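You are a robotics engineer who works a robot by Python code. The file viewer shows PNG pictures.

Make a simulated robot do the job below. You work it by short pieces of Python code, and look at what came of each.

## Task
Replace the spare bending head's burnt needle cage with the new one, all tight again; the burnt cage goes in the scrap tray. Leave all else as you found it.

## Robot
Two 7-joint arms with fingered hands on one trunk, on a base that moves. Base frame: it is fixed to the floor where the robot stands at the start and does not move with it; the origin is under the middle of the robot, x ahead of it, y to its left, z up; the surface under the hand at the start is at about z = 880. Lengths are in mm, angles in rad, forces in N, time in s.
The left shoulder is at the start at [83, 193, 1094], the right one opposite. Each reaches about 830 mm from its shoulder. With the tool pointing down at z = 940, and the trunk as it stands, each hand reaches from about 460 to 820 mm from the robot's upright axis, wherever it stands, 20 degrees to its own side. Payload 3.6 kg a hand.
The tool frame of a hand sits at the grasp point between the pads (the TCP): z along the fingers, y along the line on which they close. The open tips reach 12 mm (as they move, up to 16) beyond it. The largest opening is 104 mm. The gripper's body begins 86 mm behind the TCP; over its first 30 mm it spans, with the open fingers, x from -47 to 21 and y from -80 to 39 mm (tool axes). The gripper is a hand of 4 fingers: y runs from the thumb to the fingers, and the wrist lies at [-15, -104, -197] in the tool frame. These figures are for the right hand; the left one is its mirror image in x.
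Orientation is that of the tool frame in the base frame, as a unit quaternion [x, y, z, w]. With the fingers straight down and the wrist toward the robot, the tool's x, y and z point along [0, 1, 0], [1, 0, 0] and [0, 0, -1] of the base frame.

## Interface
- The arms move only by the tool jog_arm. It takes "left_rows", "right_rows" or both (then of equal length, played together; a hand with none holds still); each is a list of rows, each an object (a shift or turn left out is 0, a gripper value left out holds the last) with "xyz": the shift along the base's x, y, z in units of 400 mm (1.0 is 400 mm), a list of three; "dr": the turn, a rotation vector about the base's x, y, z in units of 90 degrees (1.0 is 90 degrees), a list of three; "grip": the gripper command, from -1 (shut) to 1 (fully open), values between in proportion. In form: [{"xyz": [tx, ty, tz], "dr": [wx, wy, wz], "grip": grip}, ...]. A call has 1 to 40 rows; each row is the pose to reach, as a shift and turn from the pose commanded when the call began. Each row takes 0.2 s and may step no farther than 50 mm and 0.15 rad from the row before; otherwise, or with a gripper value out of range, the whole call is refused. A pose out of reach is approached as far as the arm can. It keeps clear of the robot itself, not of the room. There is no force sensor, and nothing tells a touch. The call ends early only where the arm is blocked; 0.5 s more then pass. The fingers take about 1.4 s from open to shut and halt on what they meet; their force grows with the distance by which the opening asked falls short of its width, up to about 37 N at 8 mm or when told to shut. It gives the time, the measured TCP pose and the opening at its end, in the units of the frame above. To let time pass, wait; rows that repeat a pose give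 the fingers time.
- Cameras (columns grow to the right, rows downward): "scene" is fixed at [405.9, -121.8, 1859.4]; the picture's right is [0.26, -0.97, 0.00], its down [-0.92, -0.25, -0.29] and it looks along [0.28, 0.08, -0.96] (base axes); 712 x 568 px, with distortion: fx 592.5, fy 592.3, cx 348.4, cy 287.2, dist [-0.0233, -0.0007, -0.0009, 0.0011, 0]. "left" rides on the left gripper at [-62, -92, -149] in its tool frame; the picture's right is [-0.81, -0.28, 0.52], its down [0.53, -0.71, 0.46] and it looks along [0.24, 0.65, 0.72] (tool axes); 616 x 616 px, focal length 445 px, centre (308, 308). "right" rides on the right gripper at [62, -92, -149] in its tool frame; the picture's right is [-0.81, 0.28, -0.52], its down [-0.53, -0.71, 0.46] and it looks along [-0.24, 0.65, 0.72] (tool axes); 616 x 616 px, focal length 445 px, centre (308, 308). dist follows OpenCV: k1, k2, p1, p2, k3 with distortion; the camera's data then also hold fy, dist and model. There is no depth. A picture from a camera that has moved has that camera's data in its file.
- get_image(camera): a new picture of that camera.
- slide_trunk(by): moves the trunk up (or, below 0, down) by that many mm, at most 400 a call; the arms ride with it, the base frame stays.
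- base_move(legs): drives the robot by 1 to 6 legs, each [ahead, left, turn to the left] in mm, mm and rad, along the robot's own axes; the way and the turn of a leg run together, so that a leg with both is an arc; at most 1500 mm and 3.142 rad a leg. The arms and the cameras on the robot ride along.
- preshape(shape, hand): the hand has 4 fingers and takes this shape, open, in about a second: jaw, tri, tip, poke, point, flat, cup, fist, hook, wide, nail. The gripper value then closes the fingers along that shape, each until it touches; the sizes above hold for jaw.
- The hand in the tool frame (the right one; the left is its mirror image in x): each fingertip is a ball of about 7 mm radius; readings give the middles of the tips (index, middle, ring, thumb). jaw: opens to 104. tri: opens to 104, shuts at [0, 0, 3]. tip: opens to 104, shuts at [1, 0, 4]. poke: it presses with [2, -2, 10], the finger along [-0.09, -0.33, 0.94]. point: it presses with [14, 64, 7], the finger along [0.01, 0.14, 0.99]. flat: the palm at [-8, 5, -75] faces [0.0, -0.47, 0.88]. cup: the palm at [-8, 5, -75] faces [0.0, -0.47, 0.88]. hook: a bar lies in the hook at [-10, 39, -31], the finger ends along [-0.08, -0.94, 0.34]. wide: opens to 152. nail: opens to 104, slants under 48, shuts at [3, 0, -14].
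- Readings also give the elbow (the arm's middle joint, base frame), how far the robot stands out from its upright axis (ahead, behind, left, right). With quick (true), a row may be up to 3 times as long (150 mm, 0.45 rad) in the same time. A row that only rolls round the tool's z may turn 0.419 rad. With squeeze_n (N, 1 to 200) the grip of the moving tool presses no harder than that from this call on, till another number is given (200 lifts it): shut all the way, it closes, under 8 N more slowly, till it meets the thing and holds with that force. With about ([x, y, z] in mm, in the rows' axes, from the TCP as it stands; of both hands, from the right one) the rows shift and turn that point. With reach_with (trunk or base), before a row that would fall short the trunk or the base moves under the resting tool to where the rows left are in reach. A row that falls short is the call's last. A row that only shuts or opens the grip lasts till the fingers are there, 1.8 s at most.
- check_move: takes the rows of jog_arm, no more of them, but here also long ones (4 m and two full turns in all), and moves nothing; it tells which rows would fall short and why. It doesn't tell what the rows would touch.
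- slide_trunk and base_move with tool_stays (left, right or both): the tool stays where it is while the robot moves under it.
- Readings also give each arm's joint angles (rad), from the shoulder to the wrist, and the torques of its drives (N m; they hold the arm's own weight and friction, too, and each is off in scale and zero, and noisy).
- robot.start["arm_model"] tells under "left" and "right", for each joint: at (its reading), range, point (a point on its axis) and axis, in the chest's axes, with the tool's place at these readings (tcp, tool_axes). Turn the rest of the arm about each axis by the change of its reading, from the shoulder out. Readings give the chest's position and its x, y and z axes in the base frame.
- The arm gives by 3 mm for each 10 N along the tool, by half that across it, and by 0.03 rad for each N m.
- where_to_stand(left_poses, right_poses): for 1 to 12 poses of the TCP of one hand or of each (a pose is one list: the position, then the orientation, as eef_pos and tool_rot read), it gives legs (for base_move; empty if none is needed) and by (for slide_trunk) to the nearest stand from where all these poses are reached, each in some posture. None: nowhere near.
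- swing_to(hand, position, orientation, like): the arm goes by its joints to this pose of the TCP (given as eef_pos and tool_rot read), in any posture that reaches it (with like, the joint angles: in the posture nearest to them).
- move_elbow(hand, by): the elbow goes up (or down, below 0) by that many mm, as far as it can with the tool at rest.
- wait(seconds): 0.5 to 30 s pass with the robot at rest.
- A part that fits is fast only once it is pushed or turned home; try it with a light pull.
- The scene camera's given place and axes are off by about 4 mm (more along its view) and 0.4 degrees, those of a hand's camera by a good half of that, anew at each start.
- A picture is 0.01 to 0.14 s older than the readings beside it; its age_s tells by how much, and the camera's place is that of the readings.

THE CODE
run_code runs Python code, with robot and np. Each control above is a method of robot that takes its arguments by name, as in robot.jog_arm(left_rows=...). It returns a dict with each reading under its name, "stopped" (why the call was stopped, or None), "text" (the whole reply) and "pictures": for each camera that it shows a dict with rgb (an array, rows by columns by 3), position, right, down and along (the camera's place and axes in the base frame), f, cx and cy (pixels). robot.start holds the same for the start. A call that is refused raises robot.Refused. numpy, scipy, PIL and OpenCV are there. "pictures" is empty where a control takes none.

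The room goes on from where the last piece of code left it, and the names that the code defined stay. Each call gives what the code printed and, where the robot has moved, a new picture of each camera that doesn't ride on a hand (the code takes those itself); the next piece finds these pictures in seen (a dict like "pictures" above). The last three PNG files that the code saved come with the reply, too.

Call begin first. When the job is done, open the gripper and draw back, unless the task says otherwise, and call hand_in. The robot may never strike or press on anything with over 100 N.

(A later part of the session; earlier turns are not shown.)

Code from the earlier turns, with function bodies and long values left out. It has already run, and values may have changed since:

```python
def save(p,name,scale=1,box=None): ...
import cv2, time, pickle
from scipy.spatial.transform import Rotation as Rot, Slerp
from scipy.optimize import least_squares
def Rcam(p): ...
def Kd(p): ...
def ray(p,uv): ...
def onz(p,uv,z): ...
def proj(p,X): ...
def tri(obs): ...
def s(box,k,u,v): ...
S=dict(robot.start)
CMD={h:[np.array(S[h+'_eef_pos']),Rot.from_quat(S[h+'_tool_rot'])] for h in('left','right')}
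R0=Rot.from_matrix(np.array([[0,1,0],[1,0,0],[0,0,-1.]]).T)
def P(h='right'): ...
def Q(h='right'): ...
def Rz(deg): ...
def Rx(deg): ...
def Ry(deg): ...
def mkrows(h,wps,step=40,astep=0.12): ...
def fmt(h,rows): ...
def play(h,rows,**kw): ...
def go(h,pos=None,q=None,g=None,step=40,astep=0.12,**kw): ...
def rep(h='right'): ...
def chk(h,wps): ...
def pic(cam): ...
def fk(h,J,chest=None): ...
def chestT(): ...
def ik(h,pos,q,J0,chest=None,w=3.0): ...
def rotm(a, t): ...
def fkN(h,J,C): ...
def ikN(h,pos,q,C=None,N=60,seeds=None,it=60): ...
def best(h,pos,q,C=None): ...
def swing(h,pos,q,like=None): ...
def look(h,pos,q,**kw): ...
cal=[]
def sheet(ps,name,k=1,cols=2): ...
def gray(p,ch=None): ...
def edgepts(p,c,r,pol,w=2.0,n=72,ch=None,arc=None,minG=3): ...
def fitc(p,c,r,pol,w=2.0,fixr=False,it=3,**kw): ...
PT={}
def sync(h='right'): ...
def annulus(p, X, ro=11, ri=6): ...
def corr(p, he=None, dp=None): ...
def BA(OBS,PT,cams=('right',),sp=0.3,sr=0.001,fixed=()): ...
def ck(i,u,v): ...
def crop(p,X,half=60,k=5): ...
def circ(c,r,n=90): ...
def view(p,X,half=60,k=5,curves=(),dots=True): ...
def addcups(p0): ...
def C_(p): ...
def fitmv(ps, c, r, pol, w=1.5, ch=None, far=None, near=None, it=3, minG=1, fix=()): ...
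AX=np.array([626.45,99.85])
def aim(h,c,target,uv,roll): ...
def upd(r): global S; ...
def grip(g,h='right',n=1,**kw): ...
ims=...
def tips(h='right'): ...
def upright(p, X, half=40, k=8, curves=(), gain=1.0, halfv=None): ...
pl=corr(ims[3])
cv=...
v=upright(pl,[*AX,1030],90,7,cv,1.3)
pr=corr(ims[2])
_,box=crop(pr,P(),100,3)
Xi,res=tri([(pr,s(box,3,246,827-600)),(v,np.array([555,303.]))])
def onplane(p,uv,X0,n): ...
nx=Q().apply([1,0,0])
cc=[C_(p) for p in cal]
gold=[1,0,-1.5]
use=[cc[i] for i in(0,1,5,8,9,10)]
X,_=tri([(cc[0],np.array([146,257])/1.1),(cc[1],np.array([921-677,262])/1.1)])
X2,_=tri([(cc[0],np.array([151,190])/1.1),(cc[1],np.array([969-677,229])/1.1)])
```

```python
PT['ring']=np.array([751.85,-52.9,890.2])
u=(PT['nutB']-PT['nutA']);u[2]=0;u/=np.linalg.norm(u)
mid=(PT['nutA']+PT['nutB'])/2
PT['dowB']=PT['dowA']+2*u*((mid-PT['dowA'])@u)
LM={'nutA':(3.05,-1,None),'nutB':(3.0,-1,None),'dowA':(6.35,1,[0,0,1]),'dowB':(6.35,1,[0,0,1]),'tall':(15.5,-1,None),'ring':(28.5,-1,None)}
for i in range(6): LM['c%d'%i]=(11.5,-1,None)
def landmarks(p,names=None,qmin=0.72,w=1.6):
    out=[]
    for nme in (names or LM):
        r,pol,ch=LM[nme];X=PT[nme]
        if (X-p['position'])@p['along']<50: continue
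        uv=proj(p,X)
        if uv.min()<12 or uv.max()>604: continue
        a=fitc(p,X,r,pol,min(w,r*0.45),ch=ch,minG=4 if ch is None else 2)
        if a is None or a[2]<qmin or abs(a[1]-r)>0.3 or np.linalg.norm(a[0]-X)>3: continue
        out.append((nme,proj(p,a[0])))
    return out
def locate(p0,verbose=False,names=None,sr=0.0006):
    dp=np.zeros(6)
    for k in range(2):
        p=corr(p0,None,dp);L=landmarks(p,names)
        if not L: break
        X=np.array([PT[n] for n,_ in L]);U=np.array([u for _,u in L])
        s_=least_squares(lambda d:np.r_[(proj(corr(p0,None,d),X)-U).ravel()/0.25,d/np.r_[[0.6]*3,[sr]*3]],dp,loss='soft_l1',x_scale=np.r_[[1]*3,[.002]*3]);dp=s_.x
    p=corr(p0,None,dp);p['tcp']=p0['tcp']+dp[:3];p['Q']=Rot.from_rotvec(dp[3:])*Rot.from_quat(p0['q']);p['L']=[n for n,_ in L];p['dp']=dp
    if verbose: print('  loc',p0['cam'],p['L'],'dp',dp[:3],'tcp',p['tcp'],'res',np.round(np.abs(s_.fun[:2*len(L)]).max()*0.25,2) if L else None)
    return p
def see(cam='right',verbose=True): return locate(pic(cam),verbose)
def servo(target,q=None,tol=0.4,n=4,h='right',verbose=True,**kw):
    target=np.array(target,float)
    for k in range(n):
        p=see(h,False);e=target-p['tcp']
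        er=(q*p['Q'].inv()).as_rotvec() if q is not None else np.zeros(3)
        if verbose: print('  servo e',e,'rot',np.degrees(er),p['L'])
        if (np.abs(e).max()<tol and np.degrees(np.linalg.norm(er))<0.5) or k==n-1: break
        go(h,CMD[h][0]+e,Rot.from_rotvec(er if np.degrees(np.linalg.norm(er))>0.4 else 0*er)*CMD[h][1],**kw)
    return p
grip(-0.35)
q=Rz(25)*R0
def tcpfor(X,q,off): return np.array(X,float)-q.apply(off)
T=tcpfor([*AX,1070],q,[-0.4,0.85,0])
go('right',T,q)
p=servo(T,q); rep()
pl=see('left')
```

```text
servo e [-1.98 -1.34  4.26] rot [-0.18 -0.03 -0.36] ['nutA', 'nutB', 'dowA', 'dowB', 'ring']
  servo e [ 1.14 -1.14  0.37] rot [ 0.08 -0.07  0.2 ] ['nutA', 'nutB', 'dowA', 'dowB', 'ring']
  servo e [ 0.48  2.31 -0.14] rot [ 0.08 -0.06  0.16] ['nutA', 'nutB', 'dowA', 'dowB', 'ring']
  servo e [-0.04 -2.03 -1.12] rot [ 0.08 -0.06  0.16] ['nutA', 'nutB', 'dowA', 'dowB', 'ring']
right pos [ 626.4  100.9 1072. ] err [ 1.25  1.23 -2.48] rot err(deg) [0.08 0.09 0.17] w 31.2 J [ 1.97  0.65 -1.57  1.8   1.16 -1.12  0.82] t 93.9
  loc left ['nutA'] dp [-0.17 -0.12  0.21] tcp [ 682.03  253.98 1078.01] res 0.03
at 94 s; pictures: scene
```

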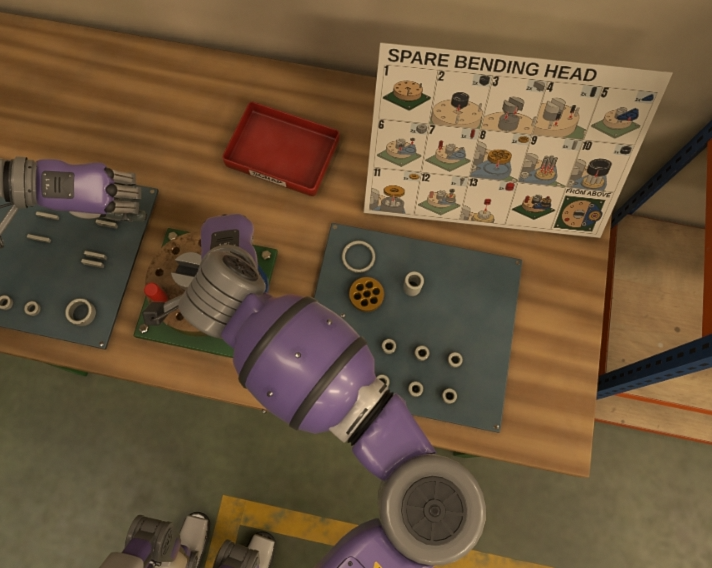

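```python
def show(tag=''):
    p=see('right',False);print(tag,'t',S['t'],'true-cmd',p['tcp']-CMD['right'][0],'read-cmd',P()-CMD['right'][0],'true',p['tcp'],'chest',S['chest position'],len(p['L']));return p
for k in range(4):
    upd(robot.wait(seconds=0.5));show('wait')
for d in ([0,-1,0],[0,-1,0],[0,1,0],[0,1,0],[0,0,-3],[0,0,-3]):
    go('right',CMD['right'][0]+d);show(str(d))
    upd(robot.wait(seconds=1.0));show('   wait')
```

```text
wait t 94.4 true-cmd [ 0.3   2.2  -3.45] read-cmd [ 1.15  1.13 -2.58] true [ 625.45  101.87 1071.04] chest [110.2, 149.2, 1255.2] 5
wait t 94.9 true-cmd [ 0.35  2.13 -3.63] read-cmd [ 1.15  1.03 -2.58] true [ 625.5   101.81 1070.85] chest [110.2, 149.2, 1255.2] 4
wait t 95.4 true-cmd [ 0.36  2.09 -3.58] read-cmd [ 1.15  1.03 -2.58] true [ 625.51  101.77 1070.9 ] chest [110.2, 149.2, 1255.2] 4
wait t 96.0 true-cmd [ 0.34  2.13 -3.62] read-cmd [ 1.15  1.03 -2.58] true [ 625.49  101.8  1070.87] chest [110.2, 149.2, 1255.2] 4
[0, -1, 0] t 96.4 true-cmd [ 0.78  1.29 -2.02] read-cmd [ 0.75  1.03 -2.68] true [ 625.94   99.96 1072.46] chest [110.2, 149.2, 1255.2] 5
   wait t 97.4 true-cmd [ 0.68  1.21 -2.06] read-cmd [ 0.75  0.93 -2.78] true [ 625.83   99.88 1072.42] chest [110.2, 149.2, 1255.2] 5
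[0, -1, 0] t 97.8 true-cmd [ 0.78  1.24 -2.91] read-cmd [ 0.25  0.73 -2.78] true [ 625.93   98.91 1071.57] chest [110.2, 149.2, 1255.2] 5
   wait t 98.8 true-cmd [ 0.72  1.33 -2.92] read-cmd [ 0.25  0.83 -2.88] true [ 625.88   99.   1071.56] chest [110.2, 149.2, 1255.2] 5
[0, 1, 0] t 99.3 true-cmd [ 1.98  0.81 -2.49] read-cmd [ 2.35  0.93 -2.08] true [ 627.13   99.48 1071.99] chest [110.2, 149.2, 1255.2] 5
   wait t 100.3 true-cmd [ 2.05  0.71 -2.57] read-cmd [ 2.35  0.83 -2.08] true [ 627.2    99.38 1071.91] chest [110.2, 149.2, 1255.2] 5
[0, 1, 0] t 100.6 true-cmd [ 1.99 -0.42 -2.6 ] read-cmd [ 2.35 -0.27 -2.08] true [ 627.14   99.25 1071.88] chest [110.2, 149.2, 1255.2] 5
   wait t 101.6 true-cmd [ 2.05 -0.28 -2.58] read-cmd [ 2.35 -0.17 -2.08] true [ 627.2    99.39 1071.9 ] chest [110.2, 149.2, 1255.2] 5
[0, 0, -3] t 102.1 true-cmd [ 2.23 -0.42 -1.91] read-cmd [ 1.75 -0.67 -2.18] true [ 627.38   99.26 1069.57] chest [110.2, 149.2, 1255.2] 5
   wait t 103.1 true-cmd [ 2.22 -0.44 -2.09] read-cmd [ 1.75 -0.77 -2.18] true [ 627.37   99.23 1069.39] chest [110.2, 149.2, 1255.2] 4
[0, 0, -3] t 103.8 true-cmd [ 1.42 -0.   -2.75] read-cmd [ 1.85  0.23 -2.28] true [ 626.57   99.67 1065.74] chest [107.9, 150.4, 1257.0] 5
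   wait t 104.8 true-cmd [ 1.11  0.11 -3.27] read-cmd [ 1.75  0.33 -2.58] true [ 626.26   99.78 1065.21] chest [108.1, 150.4, 1256.8] 5
at 105 s; pictures: scene
```

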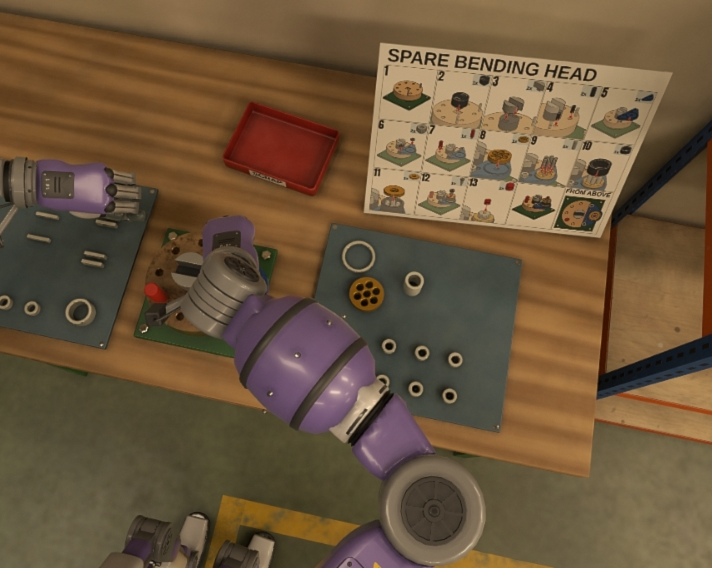

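```python
def servo(target,q=None,tol=0.5,tolz=0.8,n=8,h='right',verbose=False,off=None,**kw):
    # target: where the tool point 'off' (tool frame) should be
    target=np.array(target,float);off=np.zeros(3) if off is None else np.array(off,float)
    for k in range(n):
        p=see(h,False);e=target-(p['tcp']+p['Q'].apply(off))
        er=(q*p['Q'].inv()).as_rotvec() if q is not None else np.zeros(3)
        if verbose: print('  servo e',e,'rot',np.degrees(er),p['L'])
        if (np.hypot(*e[:2])<tol and abs(e[2])<tolz and np.degrees(np.linalg.norm(er))<0.6) or k==n-1: break
        g=np.where(np.abs(e)>2.0,0.85,0.55)
        go(h,CMD[h][0]+e*g,Rot.from_rotvec(er*0.8 if np.degrees(np.linalg.norm(er))>0.45 else 0*er)*CMD[h][1],**kw)
    print('  servo n',k,'e',e,'rot',np.degrees(er),'LM',len(p['L']))
    return p
def rel(d,h='right',step=40,**kw): return go(h,CMD[h][0]+np.array(d,float),step=step,**kw)
def both(X,half=45,k=7,cv=(),name='a.png',pr=None,gain=1.3):
    pr=pr or see('right',False);pl=see('left',False)
    sheet([upright(pr,X,half,k,cv,gain),upright(pl,X,half,k,cv,gain)],name);return pr,pl
rel([0,0,-16],step=8)
p=servo([*AX,1048.5],q,off=[-0.4,0.85,0],tol=0.7,verbose=True)
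pr,pl=both([*AX,1040],pr=p)
```

```text
servo e [-0.06 -0.34 -1.88] rot [ 0.08 -0.06  0.18] ['nutA', 'nutB', 'dowA', 'dowB', 'ring']
  servo e [-2.16 -0.57 -0.11] rot [ 0.01 -0.16  0.16] ['nutA', 'nutB', 'dowA', 'dowB', 'ring']
  servo e [ 0.39  0.69 -0.3 ] rot [ 0.08 -0.05  0.17] ['nutA', 'nutB', 'dowA', 'dowB', 'ring']
  servo e [ 0.34  0.84 -0.15] rot [ 0.09 -0.05  0.17] ['nutA', 'nutB', 'dowA', 'dowB', 'ring']
  servo e [ 2.82 -1.34  0.06] rot [ 0.07 -0.06  0.15] ['nutA', 'nutB', 'dowA', 'dowB', 'ring']
  servo e [-1.13 -0.43  0.47] rot [ 0.01 -0.16  0.17] ['nutA', 'nutB', 'dowA', 'dowB', 'ring']
  servo e [-1.89  0.47 -0.02] rot [ 0.08 -0.06  0.17] ['nutA', 'nutB', 'dowA', 'dowB', 'ring']
  servo e [ 0.64 -2.42 -0.74] rot [ 0.07 -0.06  0.16] ['nutA', 'nutB', 'dowA', 'dowB', 'ring']
  servo n 7 e [ 0.64 -2.42 -0.74] rot [ 0.07 -0.06  0.16] LM 5
at 109 s; pictures: scene, a.png
```

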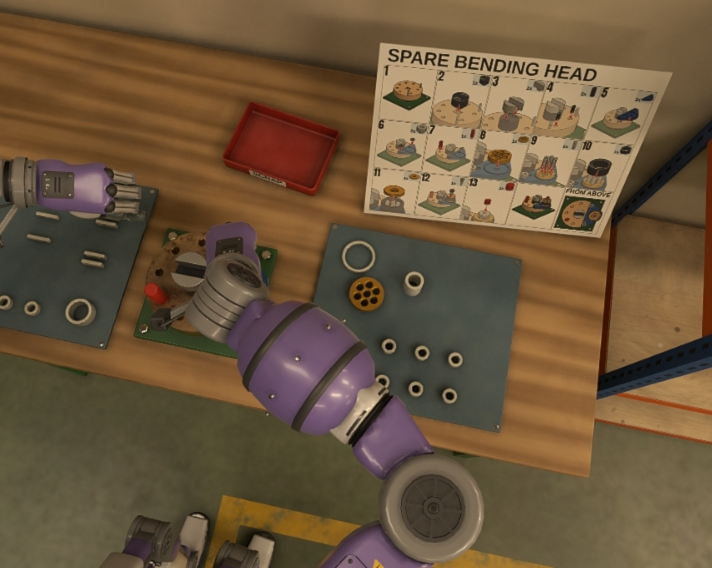

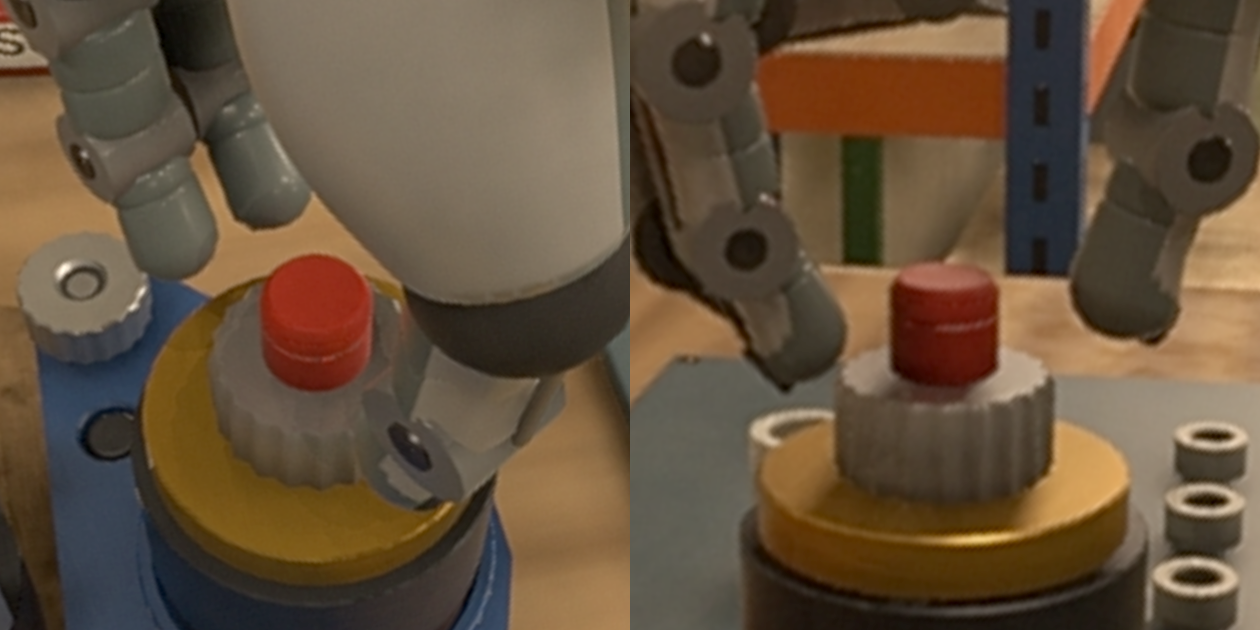

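```python
rel([0,0,25],step=10)
def show(tag=''):
    p=see('right',False);print('%-10s'%tag,'t',S['t'],'true-cmd',p['tcp']-CMD['right'][0],'read-cmd',P()-CMD['right'][0],'J',np.round(np.array(S['right_joint angles'])*1000).astype(int),S['chest position'],len(p['L']));return p
for k in range(6):
    rel([0,0,0]);show('zero')
for k in range(4):
    play('right',[(CMD['right'][0],CMD['right'][1],None)]*6);show('zero x6')
for k in range(6):
    rel([0.3,0,0]);show('x+.3')
for k in range(6):
    rel([0,0,-2]);show('z-2')
```

```text
zero       t 109.8 true-cmd [ 0.28 -1.36 -1.92] read-cmd [ 0.78 -0.1  -1.12] J [ 1967   651 -1566  1803  1166 -1124   819] [108.2, 150.4, 1256.8] 5
zero       t 110.1 true-cmd [ 0.25 -1.16 -1.96] read-cmd [ 0.68 -0.   -1.12] J [ 1967   651 -1567  1803  1166 -1124   819] [108.1, 150.4, 1256.8] 5
zero       t 110.4 true-cmd [ 0.21 -1.11 -1.97] read-cmd [ 0.68  0.1  -1.12] J [ 1967   651 -1567  1803  1166 -1122   819] [108.2, 150.4, 1256.8] 5
zero       t 110.7 true-cmd [ 0.17 -1.11 -1.97] read-cmd [ 0.68  0.1  -1.22] J [ 1967   651 -1567  1803  1166 -1122   819] [108.2, 150.4, 1256.8] 5
zero       t 111.0 true-cmd [ 0.19 -1.13 -2.04] read-cmd [ 0.68  0.1  -1.22] J [ 1967   651 -1567  1803  1166 -1122   819] [108.2, 150.4, 1256.8] 5
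zero       t 111.3 true-cmd [ 0.21 -1.23 -2.05] read-cmd [ 0.68 -0.   -1.22] J [ 1967   651 -1567  1803  1166 -1122   819] [108.2, 150.4, 1256.8] 5
zero x6    t 112.6 true-cmd [ 0.22 -1.16 -2.01] read-cmd [ 0.68 -0.   -1.22] J [ 1967   651 -1567  1803  1166 -1122   819] [108.2, 150.4, 1256.8] 5
zero x6    t 113.9 true-cmd [ 0.23 -1.15 -2.06] read-cmd [ 0.68 -0.   -1.22] J [ 1967   651 -1567  1803  1166 -1122   819] [108.2, 150.4, 1256.8] 5
zero x6    t 115.2 true-cmd [ 0.22 -1.25 -2.04] read-cmd [ 0.68 -0.   -1.22] J [ 1967   651 -1567  1803  1166 -1122   819] [108.2, 150.4, 1256.8] 5
zero x6    t 116.5 true-cmd [ 0.22 -1.16 -2.03] read-cmd [ 0.68 -0.   -1.22] J [ 1967   651 -1567  1803  1166 -1122   819] [108.2, 150.4, 1256.8] 5
x+.3       t 116.8 true-cmd [-0.07 -1.15 -2.04] read-cmd [ 0.38 -0.   -1.22] J [ 1967   651 -1567  1803  1166 -1122   819] [108.2, 150.4, 1256.8] 5
x+.3       t 117.2 true-cmd [ 0.54  1.5  -1.33] read-cmd [ 0.68  0.1  -1.02] J [ 1967   649 -1566  1799  1168 -1122   815] [108.2, 150.4, 1256.8] 5
x+.3       t 117.5 true-cmd [ 0.06  1.72 -1.38] read-cmd [ 0.28  0.2  -1.12] J [ 1965   649 -1566  1799  1168 -1122   815] [108.1, 150.4, 1256.8] 5
x+.3       t 117.8 true-cmd [-0.18  1.78 -1.45] read-cmd [-0.02  0.3  -1.12] J [ 1965   649 -1566  1799  1168 -1122   817] [108.2, 150.4, 1256.8] 5
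x+.3       t 118.1 true-cmd [-0.59  1.75 -1.44] read-cmd [-0.42  0.2  -1.12] J [ 1965   649 -1566  1799  1168 -1122   817] [108.2, 150.4, 1256.8] 5
x+.3       t 118.6 true-cmd [ 0.09  1.86 -0.49] read-cmd [ 0.68  1.2  -0.62] J [ 1965   648 -1566  1794  1168 -1122   813] [108.2, 150.4, 1256.8] 5
z-2        t 119.1 true-cmd [ 1.24  0.69 -1.21] read-cmd [ 0.48 -0.   -0.82] J [ 1962   646 -1567  1794  1164 -1119   815] [108.2, 150.4, 1256.8] 5
z-2        t 119.7 true-cmd [ 0.56  1.27 -3.03] read-cmd [ 1.08  1.5  -2.82] J [ 1958   644 -1569  1796  1157 -1117   820] [108.2, 150.4, 1256.8] 5
z-2        t 120.1 true-cmd [ 1.16  2.53 -2.52] read-cmd [ 0.98  1.5  -2.72] J [ 1951   644 -1571  1796  1150 -1114   822] [108.2, 150.4, 1256.8] 5
z-2        t 120.6 true-cmd [ 0.5   2.16 -1.66] read-cmd [ 0.58  2.2  -1.02] J [ 1950   644 -1571  1796  1148 -1114   824] [108.2, 150.4, 1256.8] 5
z-2        t 121.1 true-cmd [ 2.31  1.53 -2.03] read-cmd [ 1.68  1.   -1.02] J [ 1946   646 -1573  1796  1145 -1110   824] [108.2, 150.4, 1256.8] 5
z-2        t 121.6 true-cmd [ 0.41  1.5  -3.74] read-cmd [ 0.78  1.4  -2.72] J [ 1941   646 -1574  1796  1140 -1107   826] [108.2, 150.4, 1256.8] 5
at 122 s; pictures: scene
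```

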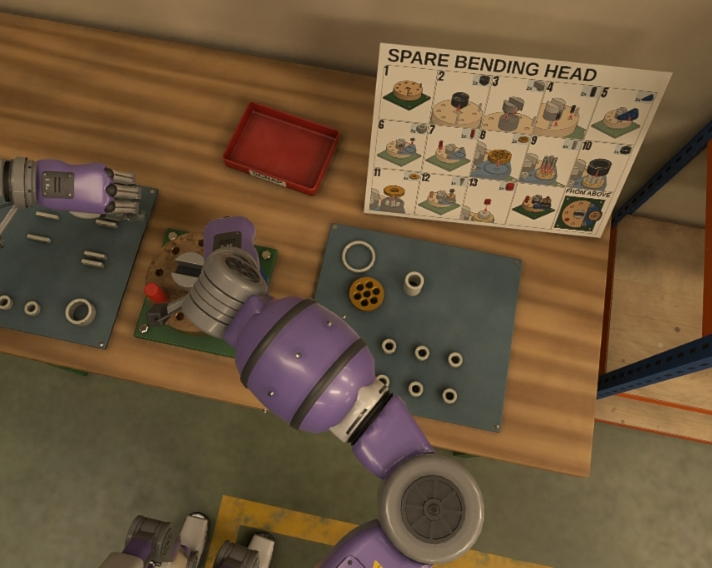

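```python
rel([0,0,8],step=10)
for st_ in(12,3):
  for k in range(5):
    rel([0,0,12],step=st_);rel([0,0,-12],step=st_);show('cyc%d'%st_)
rel([0,0,15])
for k in range(7):
    rel([0,0,-3],step=1);show('slow')
```

```text
cyc12      t 123.6 true-cmd [ 1.5   2.01 -1.93] read-cmd [ 1.08  1.2  -1.92] J [ 1974   646 -1585  1796  1164 -1110   824] [109.9, 149.0, 1255.2] 5
cyc12      t 124.8 true-cmd [ 2.85  1.34 -3.96] read-cmd [ 2.28  0.9  -3.72] J [ 1965   646 -1578  1796  1159 -1110   824] [109.8, 149.1, 1255.2] 5
cyc12      t 125.9 true-cmd [ 1.76  2.61 -1.98] read-cmd [ 1.28  1.9  -1.52] J [ 1963   644 -1571  1798  1159 -1117   822] [109.7, 149.2, 1255.2] 4
cyc12      t 127.0 true-cmd [ 1.52  1.92 -1.96] read-cmd [ 1.08  1.5  -1.42] J [ 1979   644 -1588  1798  1166 -1108   827] [109.9, 149.1, 1255.0] 4
cyc12      t 128.2 true-cmd [ 1.08  1.82 -3.47] read-cmd [ 1.18  1.6  -3.62] J [ 1970   644 -1581  1792  1162 -1110   820] [110.0, 149.1, 1255.0] 5
cyc3       t 130.4 true-cmd [ 1.87  1.08 -1.38] read-cmd [ 1.88  0.8  -1.52] J [ 1965   646 -1574  1792  1162 -1114   817] [109.9, 149.1, 1255.0] 5
cyc3       t 133.0 true-cmd [ 3.12  0.45 -2.87] read-cmd [ 3.28 -0.5  -2.02] J [ 1983   649 -1592  1799  1169 -1103   824] [110.7, 149.7, 1255.3] 5
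cyc3       t 135.4 true-cmd [-0.12  0.73 -3.31] read-cmd [-0.72  0.5  -3.12] J [ 1976   648 -1585  1801  1164 -1110   826] [110.7, 149.7, 1255.3] 5
cyc3       t 137.8 true-cmd [ 2.49  1.79 -0.72] read-cmd [ 1.88  1.3  -0.72] J [ 1970   644 -1576  1796  1164 -1114   822] [110.7, 149.6, 1255.3] 5
cyc3       t 140.0 true-cmd [ 0.95 -0.87 -2.06] read-cmd [ 0.48 -1.   -2.22] J [ 1965   651 -1571  1801  1161 -1117   819] [110.7, 149.6, 1255.3] 5
slow       t 141.7 true-cmd [-0.08  1.49 -3.5 ] read-cmd [ 0.08  1.1  -3.52] J [ 1976   646 -1569  1792  1182 -1122   812] [108.7, 148.4, 1257.5] 5
slow       t 142.5 true-cmd [ 0.4   0.28 -2.12] read-cmd [-0.42  0.3  -2.42] J [ 1970   646 -1571  1794  1176 -1121   813] [108.7, 148.3, 1257.5] 5
slow       t 143.4 true-cmd [-0.31  1.71 -2.33] read-cmd [-0.42  1.7  -2.82] J [ 1963   646 -1574  1794  1168 -1115   817] [108.7, 148.3, 1257.5] 5
slow       t 144.2 true-cmd [ 2.09  1.59 -1.28] read-cmd [ 1.38  0.1  -2.02] J [ 1960   646 -1574  1794  1162 -1114   819] [108.7, 148.3, 1257.5] 5
slow       t 145.0 true-cmd [ 1.13  1.59 -1.43] read-cmd [ 1.18  1.5  -2.22] J [ 1955   646 -1576  1792  1159 -1110   819] [108.7, 148.3, 1257.5] 5
slow       t 145.8 true-cmd [ 0.45  1.5  -2.06] read-cmd [ 0.68  0.8  -1.72] J [ 1948   646 -1578  1792  1150 -1105   820] [108.7, 148.3, 1257.5] 5
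slow       t 146.7 true-cmd [ 0.86  0.32 -2.6 ] read-cmd [ 0.38  0.7  -3.32] J [ 1943   646 -1581  1794  1143 -1101   824] [108.7, 148.3, 1257.5] 5
at 147 s; pictures: scene
```

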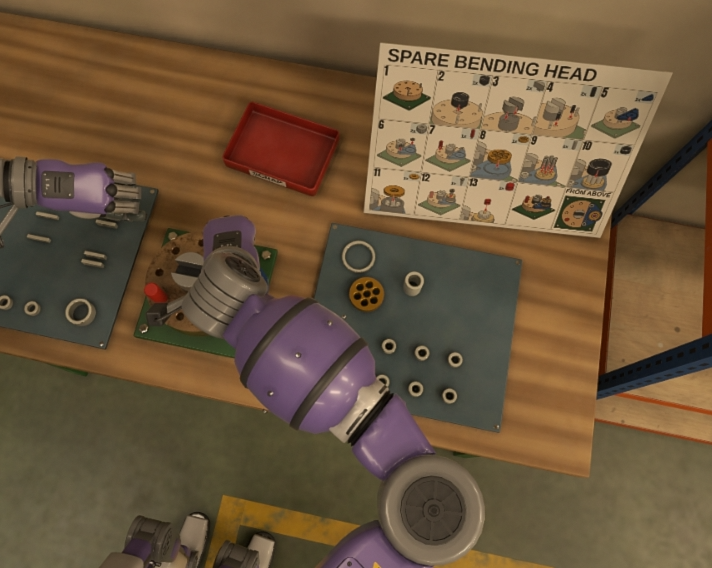

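```python
BIAS=np.array([1.1,1.2,-2.3])
def servo(target,q=None,tol=0.8,tolz=1.0,n=10,h='right',verbose=False,off=None,nmin=0,first=True,step=10,**kw):
    global BIAS
    target=np.array(target,float);off=np.zeros(3) if off is None else np.array(off,float)
    qq=q if q is not None else CMD[h][1]
    bs=[BIAS.copy()];qc=CMD[h][1] if not first else qq*QB.inv() if False else CMD[h][1]
    if first: qc=qq
    if first: go(h,target-qq.apply(off)-BIAS,qc,step=step,**kw)
    for k in range(n):
        p=see(h,False);e=target-(p['tcp']+p['Q'].apply(off))
        er=(qq*p['Q'].inv()).as_rotvec() if q is not None else np.zeros(3)
        bs.append(p['tcp']-CMD[h][0])
        if k==0 and np.abs(bs[1]-bs[0]).max()>3.5: bs=bs[1:]
        if verbose: print('  servo e',e,'rot',np.degrees(er),p['L'])
        BIAS=np.mean(bs,0)
        if (np.hypot(*e[:2])<tol and abs(e[2])<tolz and np.degrees(np.linalg.norm(er))<0.7 and k>=nmin) or k==n-1: break
        if np.degrees(np.linalg.norm(er))>0.6: qc=Rot.from_rotvec(er*0.8)*qc
        c=target-qq.apply(off)-BIAS
        wps=[(c,qc)] if np.linalg.norm(c-CMD[h][0])>1.5 else [(c+[0,0,2],qc),(c,qc)]
        play(h,mkrows(h,wps,step),**kw)
    print('  servo n',k,'e',e,'rot',np.degrees(er),'LM',len(p['L']),'bias',BIAS)
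    return p
p=servo([*AX,1048.5],q,off=[-0.4,0.85,0],verbose=True)
r=grip(-1,squeeze_n=12); print(S['right_width'],S['right_fingertips'])
upd(robot.wait(seconds=0.5)); print(S['right_width'],S['right_fingertips'])
pr,pl=both([*AX,1040])
```

```text
servo e [ 0.25  0.56 -0.45] rot [ 0.08 -0.06  0.16] ['nutA', 'nutB', 'dowA', 'dowB', 'ring']
  servo n 0 e [ 0.25  0.56 -0.45] rot [ 0.08 -0.06  0.16] LM 5 bias [ 0.97  0.92 -2.08]
6.1 [[9.4, 7.6, 3.9], [-9.0, 11.5, 4.7], [-24.8, -7.1, -60.5], [-0.2, -11.7, 3.1]]
5.6 [[9.4, 7.6, 3.9], [-9.0, 11.5, 4.7], [-25.0, -6.3, -63.4], [-0.2, -11.7, 3.1]]
at 150 s; pictures: scene, a.png
```

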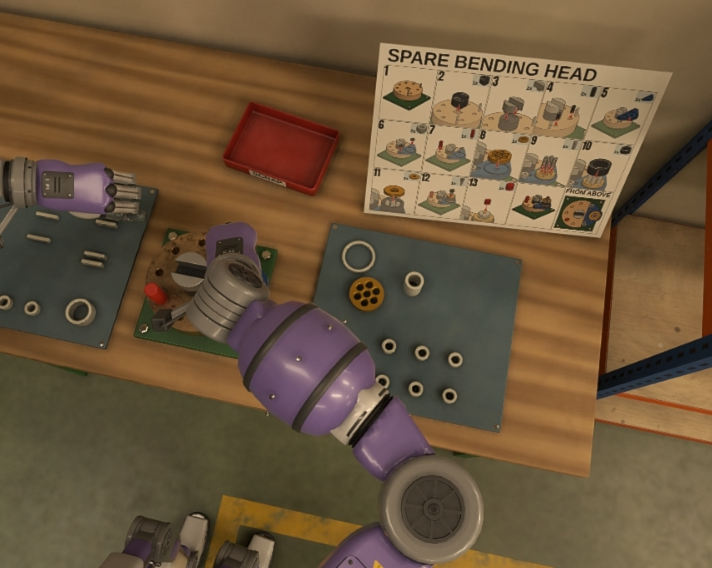

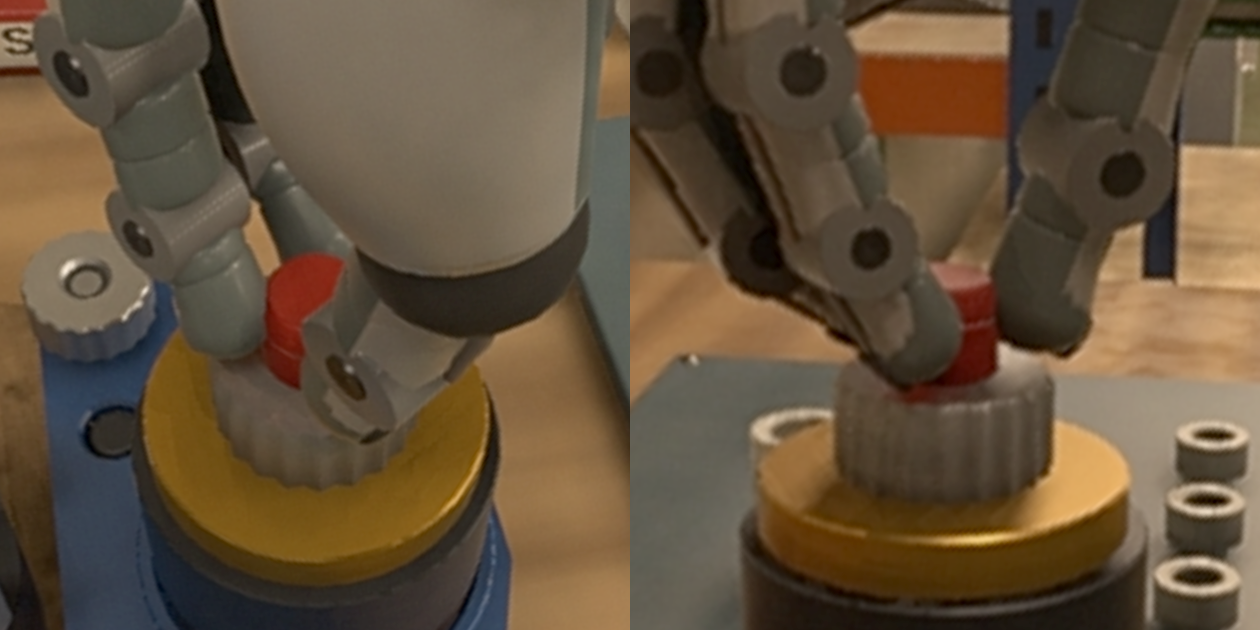

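```python
def fing(): print('w',S['right_width'],S['right_fingertips'])
pc=see(); CAPOFF=pc['Q'].inv().apply(np.r_[AX,1031]-pc['tcp']); print('cap bottom in tool',CAPOFF)
rel([0,0,7],step=1.5); fing(); rep()
pr,pl=both([*AX,1040])
```

```text
loc right ['nutA', 'nutB', 'dowA', 'dowB', 'ring'] dp [ 0.31 -0.11 -0.64] tcp [ 625.01   98.49 1048.76] res 0.88
cap bottom in tool [ 0.6   1.93 17.75]
w 5.4 [[9.4, 7.6, 3.9], [-8.6, 12.2, 3.8], [-25.1, -5.0, -65.1], [0.4, -11.4, 2.7]]
right pos [ 626.4   99.6 1055.8] err [ 1.99  0.95 -2.  ] rot err(deg) [0.06 0.1  0.32] w 5.4 J [ 1.92  0.65 -1.58  1.8   1.12 -1.09  0.82] t 151.2
at 151 s; pictures: scene, a.png
```

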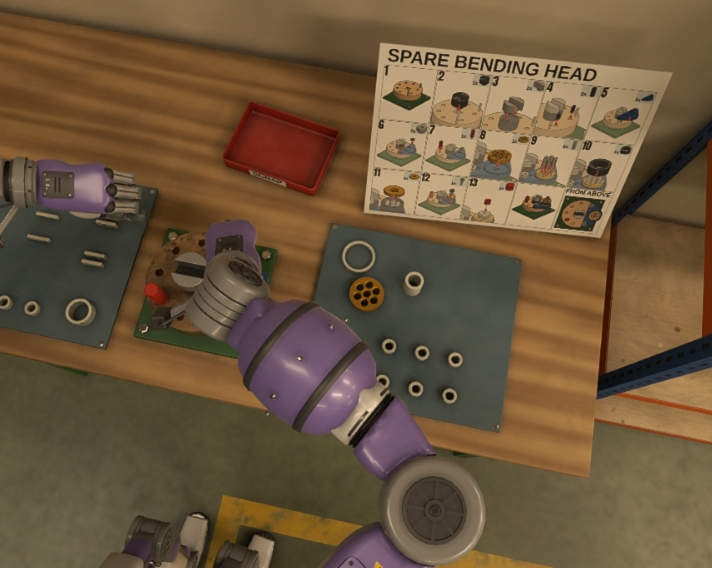

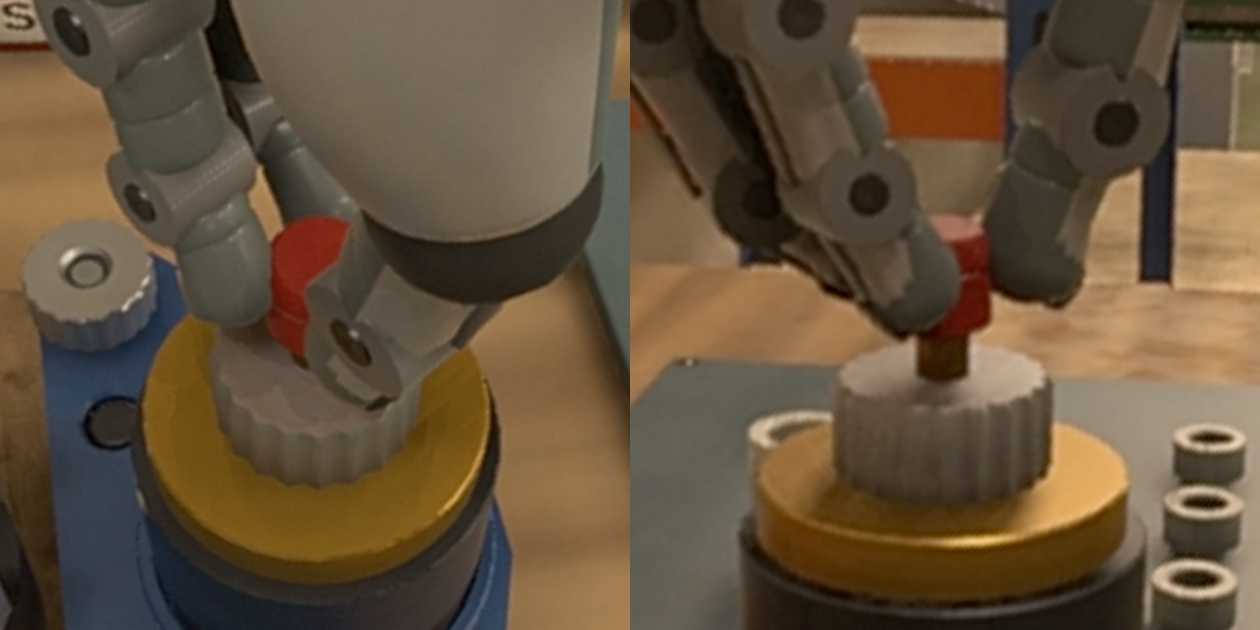

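```python
rel([0,0,12],step=3); fing()
pr,pl=both([*AX,1045])
go('right',[626,100,1085],step=15)
go('right',[680,-222,1060],step=30); 
p=servo([680,-222,900],q,off=CAPOFF,tol=2.5,tolz=2,step=30); fing()
save(upright(p,[680,-222,900],60,7,[circ([680,-222,885],8,30)],1.3),'b.png')
```

```text
w 5.4 [[9.4, 7.6, 3.9], [-8.6, 12.2, 3.8], [-25.1, -5.0, -65.1], [0.4, -11.4, 2.7]]
  servo n 0 e [ 1.69 -1.45  0.36] rot [-0.16 -0.03 -0.3 ] LM 4 bias [ 0.14  1.62 -2.26]
w 5.8 [[8.8, 7.9, 3.8], [-8.0, 12.2, 3.4], [-25.3, -3.9, -66.5], [0.4, -11.4, 2.7]]
at 157 s; pictures: scene, a.png, b.png
```

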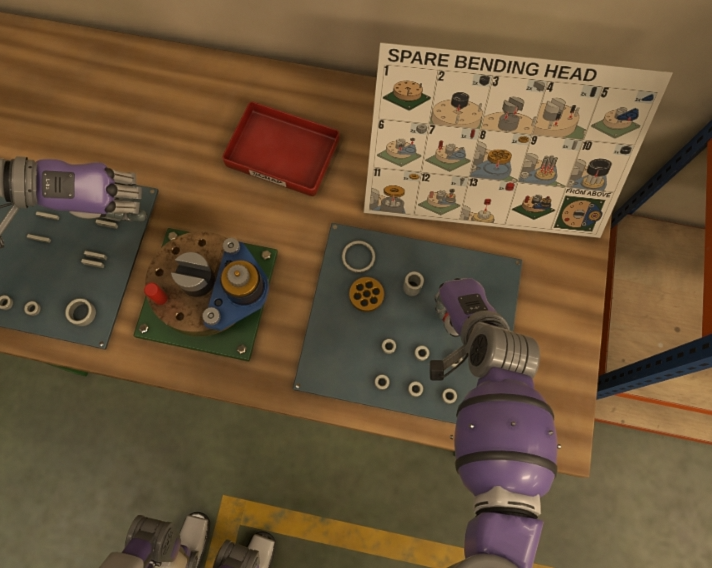

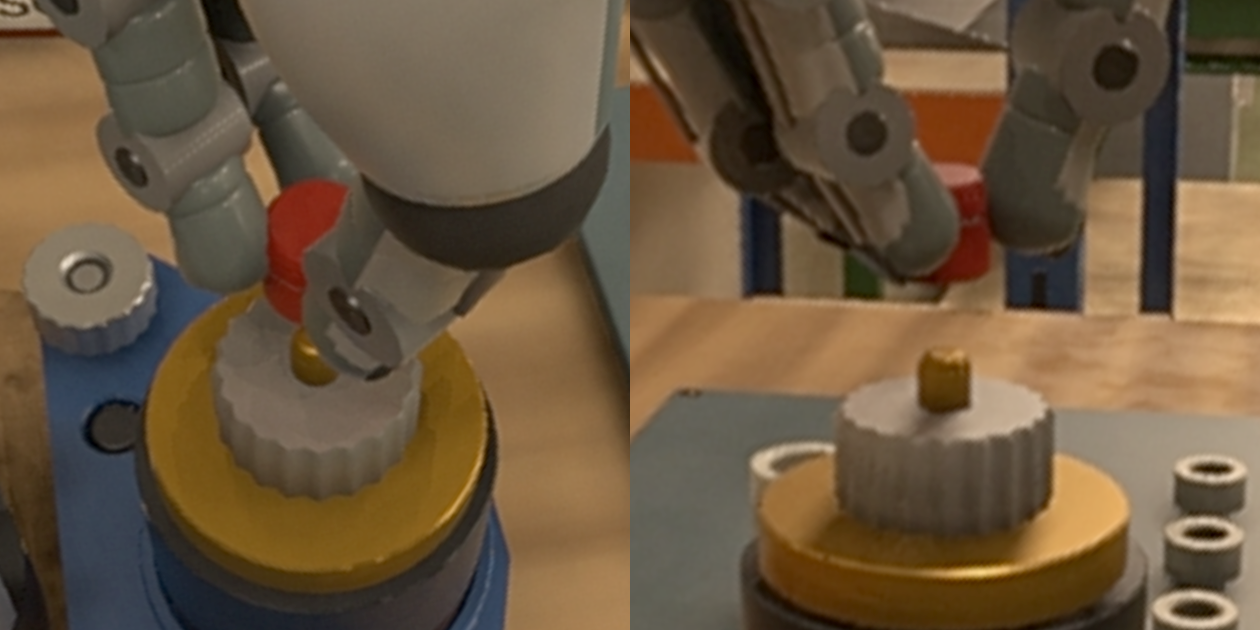

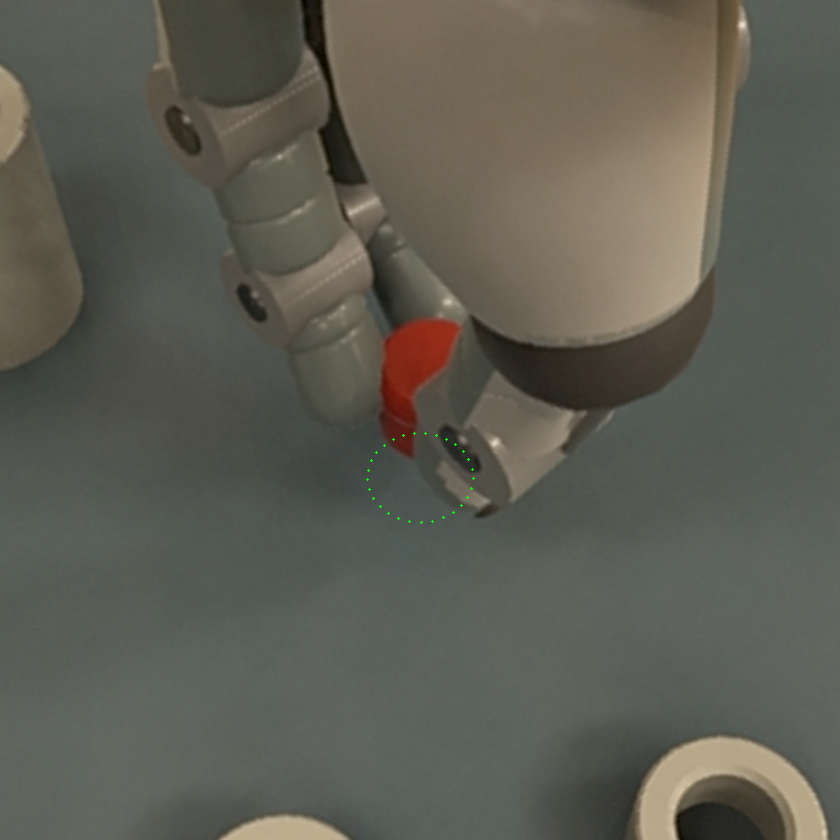

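```python
rel([0,0,-11],step=4); p=see(); 
z=(p['tcp']+p['Q'].apply(CAPOFF))[2]; print(z)
rel([0,0,884.7-z],step=2); p=see(); print(p['tcp']+p['Q'].apply(CAPOFF)); fing()
a=upright(p,[680,-222,890],40,7,[circ([680,-222,885],8,30)],1.3)
grip(-0.7); grip(-0.45); fing()
p=see(); b_=upright(p,[680,-222,890],40,7,[circ([680,-222,885],8,30)],1.3)
rel([0,0,50],step=10); p=see()
sheet([a,b_,upright(p,[680,-222,890],40,7,[circ([680,-222,885],8,30)],1.3)],'a.png',1,3)
```

```text
loc right ['tall', 'ring', 'c1', 'c2'] dp [ 0.83 -0.16 -0.54] tcp [ 679.53 -222.76  905.96] res 0.31
888.2057300738095
  loc right ['tall', 'ring', 'c1', 'c2'] dp [-0.2  -0.13 -0.58] tcp [ 679.1  -223.83  903.82] res 0.31
[ 680.55 -222.44  886.06]
w 5.8 [[8.8, 7.9, 3.8], [-8.0, 12.2, 3.4], [-25.3, -3.9, -66.5], [0.4, -11.4, 2.7]]
w 25.6 [[8.6, 21.3, 3.9], [-8.0, 21.6, 4.1], [-25.2, -7.6, -55.0], [0.3, -21.9, 2.9]]
  loc right ['tall', 'ring', 'c1', 'c2'] dp [-0.14 -0.11 -0.69] tcp [ 679.26 -223.61  903.91] res 0.29
  loc right ['tall', 'ring', 'c1', 'c2'] dp [ 1.29 -1.56 -0.03] tcp [ 679.19 -224.36  953.07] res 0.16
at 163 s; pictures: scene, a.png
```

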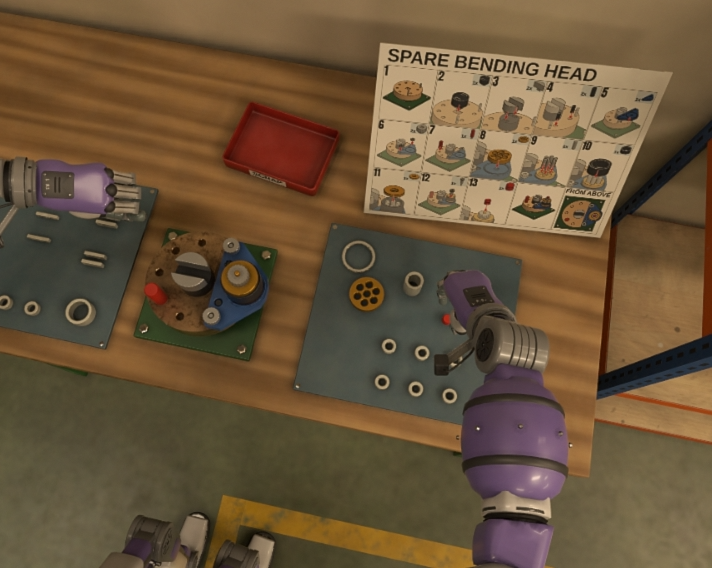

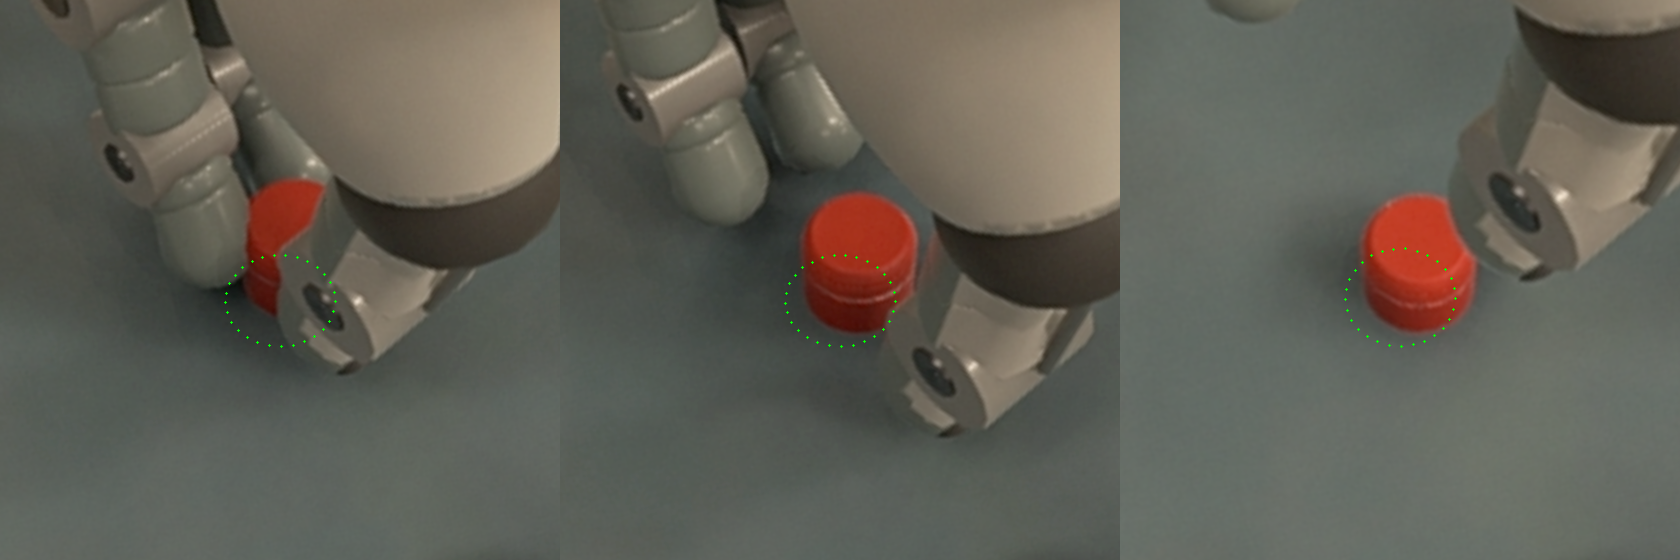

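```python
go('right',[660,-200,1075],g=0.1,step=30)
q=Rz(-20)*R0
go('right',[626,100,1075],q,step=30); rep()
SOFF=[-0.4,0.35,0]
p=servo([*AX,1062],q,off=SOFF,tol=1.5,tolz=2)
p=servo([*AX,1035],q,off=SOFF,step=8); fing()
pr,pl=both([*AX,1025],pr=p)
```

```text
right pos [ 628.7  101.8 1073.8] err [ 2.7  1.8 -1.2] rot err(deg) [ 0.07 -0.09  0.05] w 57.2 J [ 1.99  0.44 -1.59  1.75  0.99 -1.62  1.64] t 167.0
  servo n 3 e [ 0.69 -0.86 -0.21] rot [-0.07  0.1  -0.05] LM 10 bias [ 1.59  2.71 -1.93]
  servo n 1 e [-0.69  0.2  -0.62] rot [-0.15  0.11 -0.06] LM 8 bias [ 2.08  2.07 -2.19]
w 57.2 [[9.2, 35.3, 4.1], [-8.7, 35.2, 4.1], [-25.2, -7.6, -55.0], [-0.2, -36.8, 3.1]]
at 172 s; pictures: scene, a.png
```

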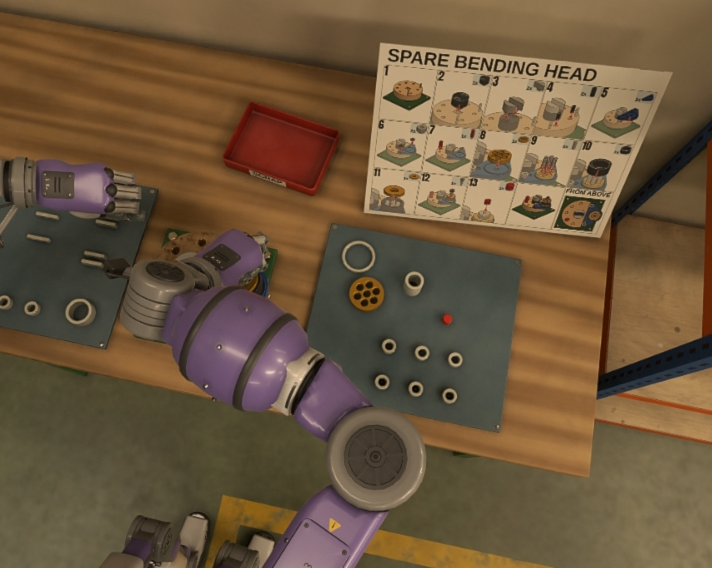

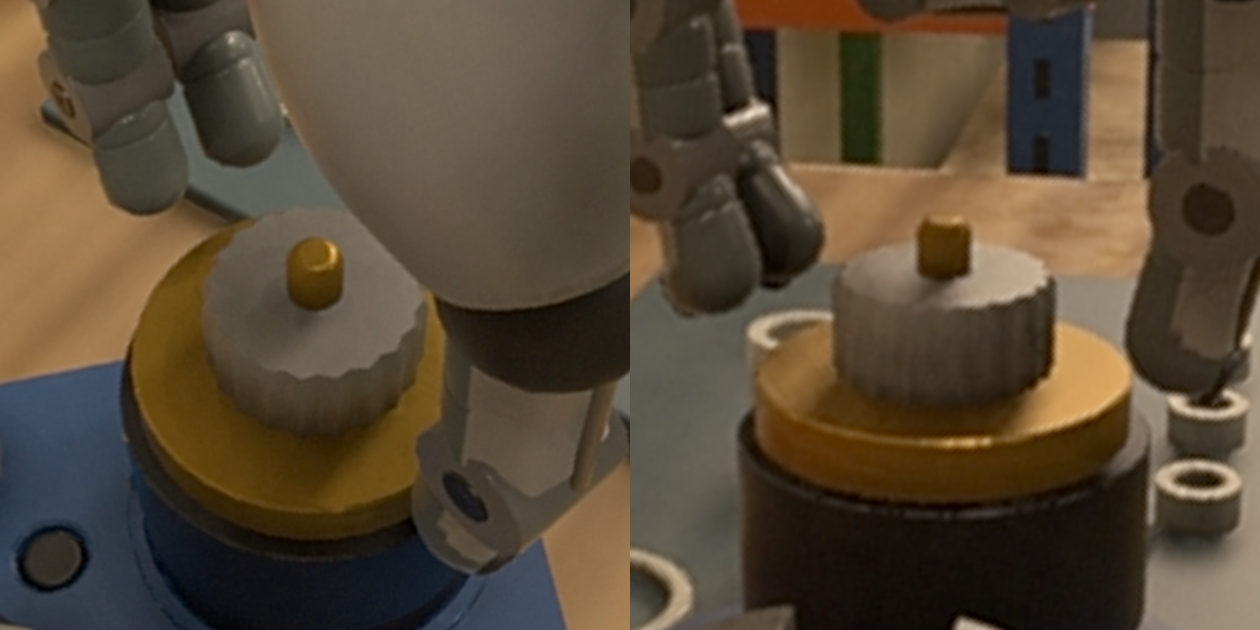

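```python
def unwrap(p,r,z0,z1,a0,a1,c=None):
    c=AX if c is None else c
    th=np.radians(np.arange(a0,a1,0.25));zs=np.arange(z1,z0,-0.125)
    X=np.stack([c[0]+r*np.cos(th)[None]+0*zs[:,None],c[1]+r*np.sin(th)[None]+0*zs[:,None],zs[:,None]+0*th[None]],-1)
    uv=proj(p,X.reshape(-1,3)).reshape(len(zs),len(th),2).astype('f4')
    return cv2.remap(p['rgb'],uv[...,0],uv[...,1],cv2.INTER_CUBIC)
PL0=see('left',False)
ims=[unwrap(PL0,15.7,1014,1034,30,180)]
grip(-1,squeeze_n=25);fing()
def turnto(yaw,dz=0,astep=0.08,**kw):
    # turn about the screw's axis point held in the tool
    p0,q0=CMD['right'];c=p0+q0.apply(SOFF);y0=np.degrees((q0*R0.inv()).as_rotvec()[2])
    n=max(1,int(np.ceil(abs(np.radians(yaw-y0))/astep)));rows=[]
    for i in range(1,n+1):
        qq=Rz((yaw-y0)*i/n)*q0;rows.append((c+[0,0,dz*i/n]-qq.apply(SOFF),qq,None))
    return play('right',rows,**kw)
ims.append(unwrap(see('left',False),15.7,1014,1034,30,180))
for y in(-15,-10,-5,0,5):
    turnto(y,astep=0.04);ims.append(unwrap(see('left',False),15.7,1014,1034,30,180));rep();fing();print(S['right_joint torques'])
sheet([(255*(i/255.)**.7).astype('u1') for i in ims],'b.png',1.2,1)
pr,pl=both([*AX,1025])
```

```text
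w 23.1 [[8.9, 17.8, 3.6], [-9.0, 18.8, 4.3], [-25.2, -7.0, -58.0], [-0.9, -21.3, 3.3]]
right pos [ 625.1   98.9 1036.5] err [ 0.73  0.71 -0.9 ] rot err(deg) [ 0.07 -0.09  0.14] w 20.0 J [ 1.93  0.47 -1.64  1.79  0.92 -1.52  1.62] t 175.0
w 20.0 [[9.7, 17.7, 4.1], [-9.4, 18.1, 3.3], [-25.6, -5.2, -64.0], [3.1, -20.2, 2.5]]
[11.21, -1.17, 10.2, 1.34, -0.18, 0.27, 0.04]
right pos [ 625.4   98.8 1036.4] err [ 1.07  0.63 -1.  ] rot err(deg) [-0.03 -0.32 -0.55] w 20.0 J [ 1.92  0.5  -1.64  1.8   0.91 -1.47  1.55] t 175.9
w 20.0 [[9.7, 17.7, 4.1], [-9.4, 18.1, 3.3], [-25.6, -5.2, -64.0], [3.1, -20.2, 2.5]]
[10.92, -2.22, 10.79, 2.03, -0.39, 0.74, 0.05]
right pos [ 626.5   97.2 1035.5] err [ 2.21 -0.94 -1.9 ] rot err(deg) [-0.18 -0.32 -0.43] w 19.8 J [ 1.92  0.53 -1.64  1.82  0.91 -1.41  1.46] t 176.7
w 19.8 [[9.7, 17.7, 4.1], [-8.1, 17.0, 3.3], [-24.7, -3.1, -65.2], [4.9, -19.9, 3.1]]
[10.82, -1.78, 10.72, 1.79, -0.27, 0.88, -0.07]
right pos [ 626.6   97.6 1035.5] err [ 2.35 -0.51 -1.9 ] rot err(deg) [ 0.08 -0.4  -0.57] w 19.8 J [ 1.93  0.55 -1.65  1.83  0.93 -1.34  1.39] t 177.6
w 19.8 [[9.7, 17.7, 4.1], [-8.1, 17.0, 3.3], [-24.7, -3.1, -65.2], [4.9, -19.9, 3.1]]
[10.57, -1.29, 10.09, 1.83, -0.27, 0.63, -0.13]
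right pos [ 625.4  102.5 1035.6] err [ 1.18  4.42 -1.8 ] rot err(deg) [0.   0.   0.27] w 20.1 J [ 1.93  0.57 -1.65  1.83  0.95 -1.27  1.28] t 178.8
w 20.1 [[11.1, 14.8, 3.9], [-7.6, 19.9, 4.6], [-24.7, -3.1, -65.2], [-7.5, -18.6, 2.1]]
[11.34, 1.71, 8.98, -1.66, -0.74, -0.72, -0.11]
at 179 s; pictures: scene, b.png, a.png
```

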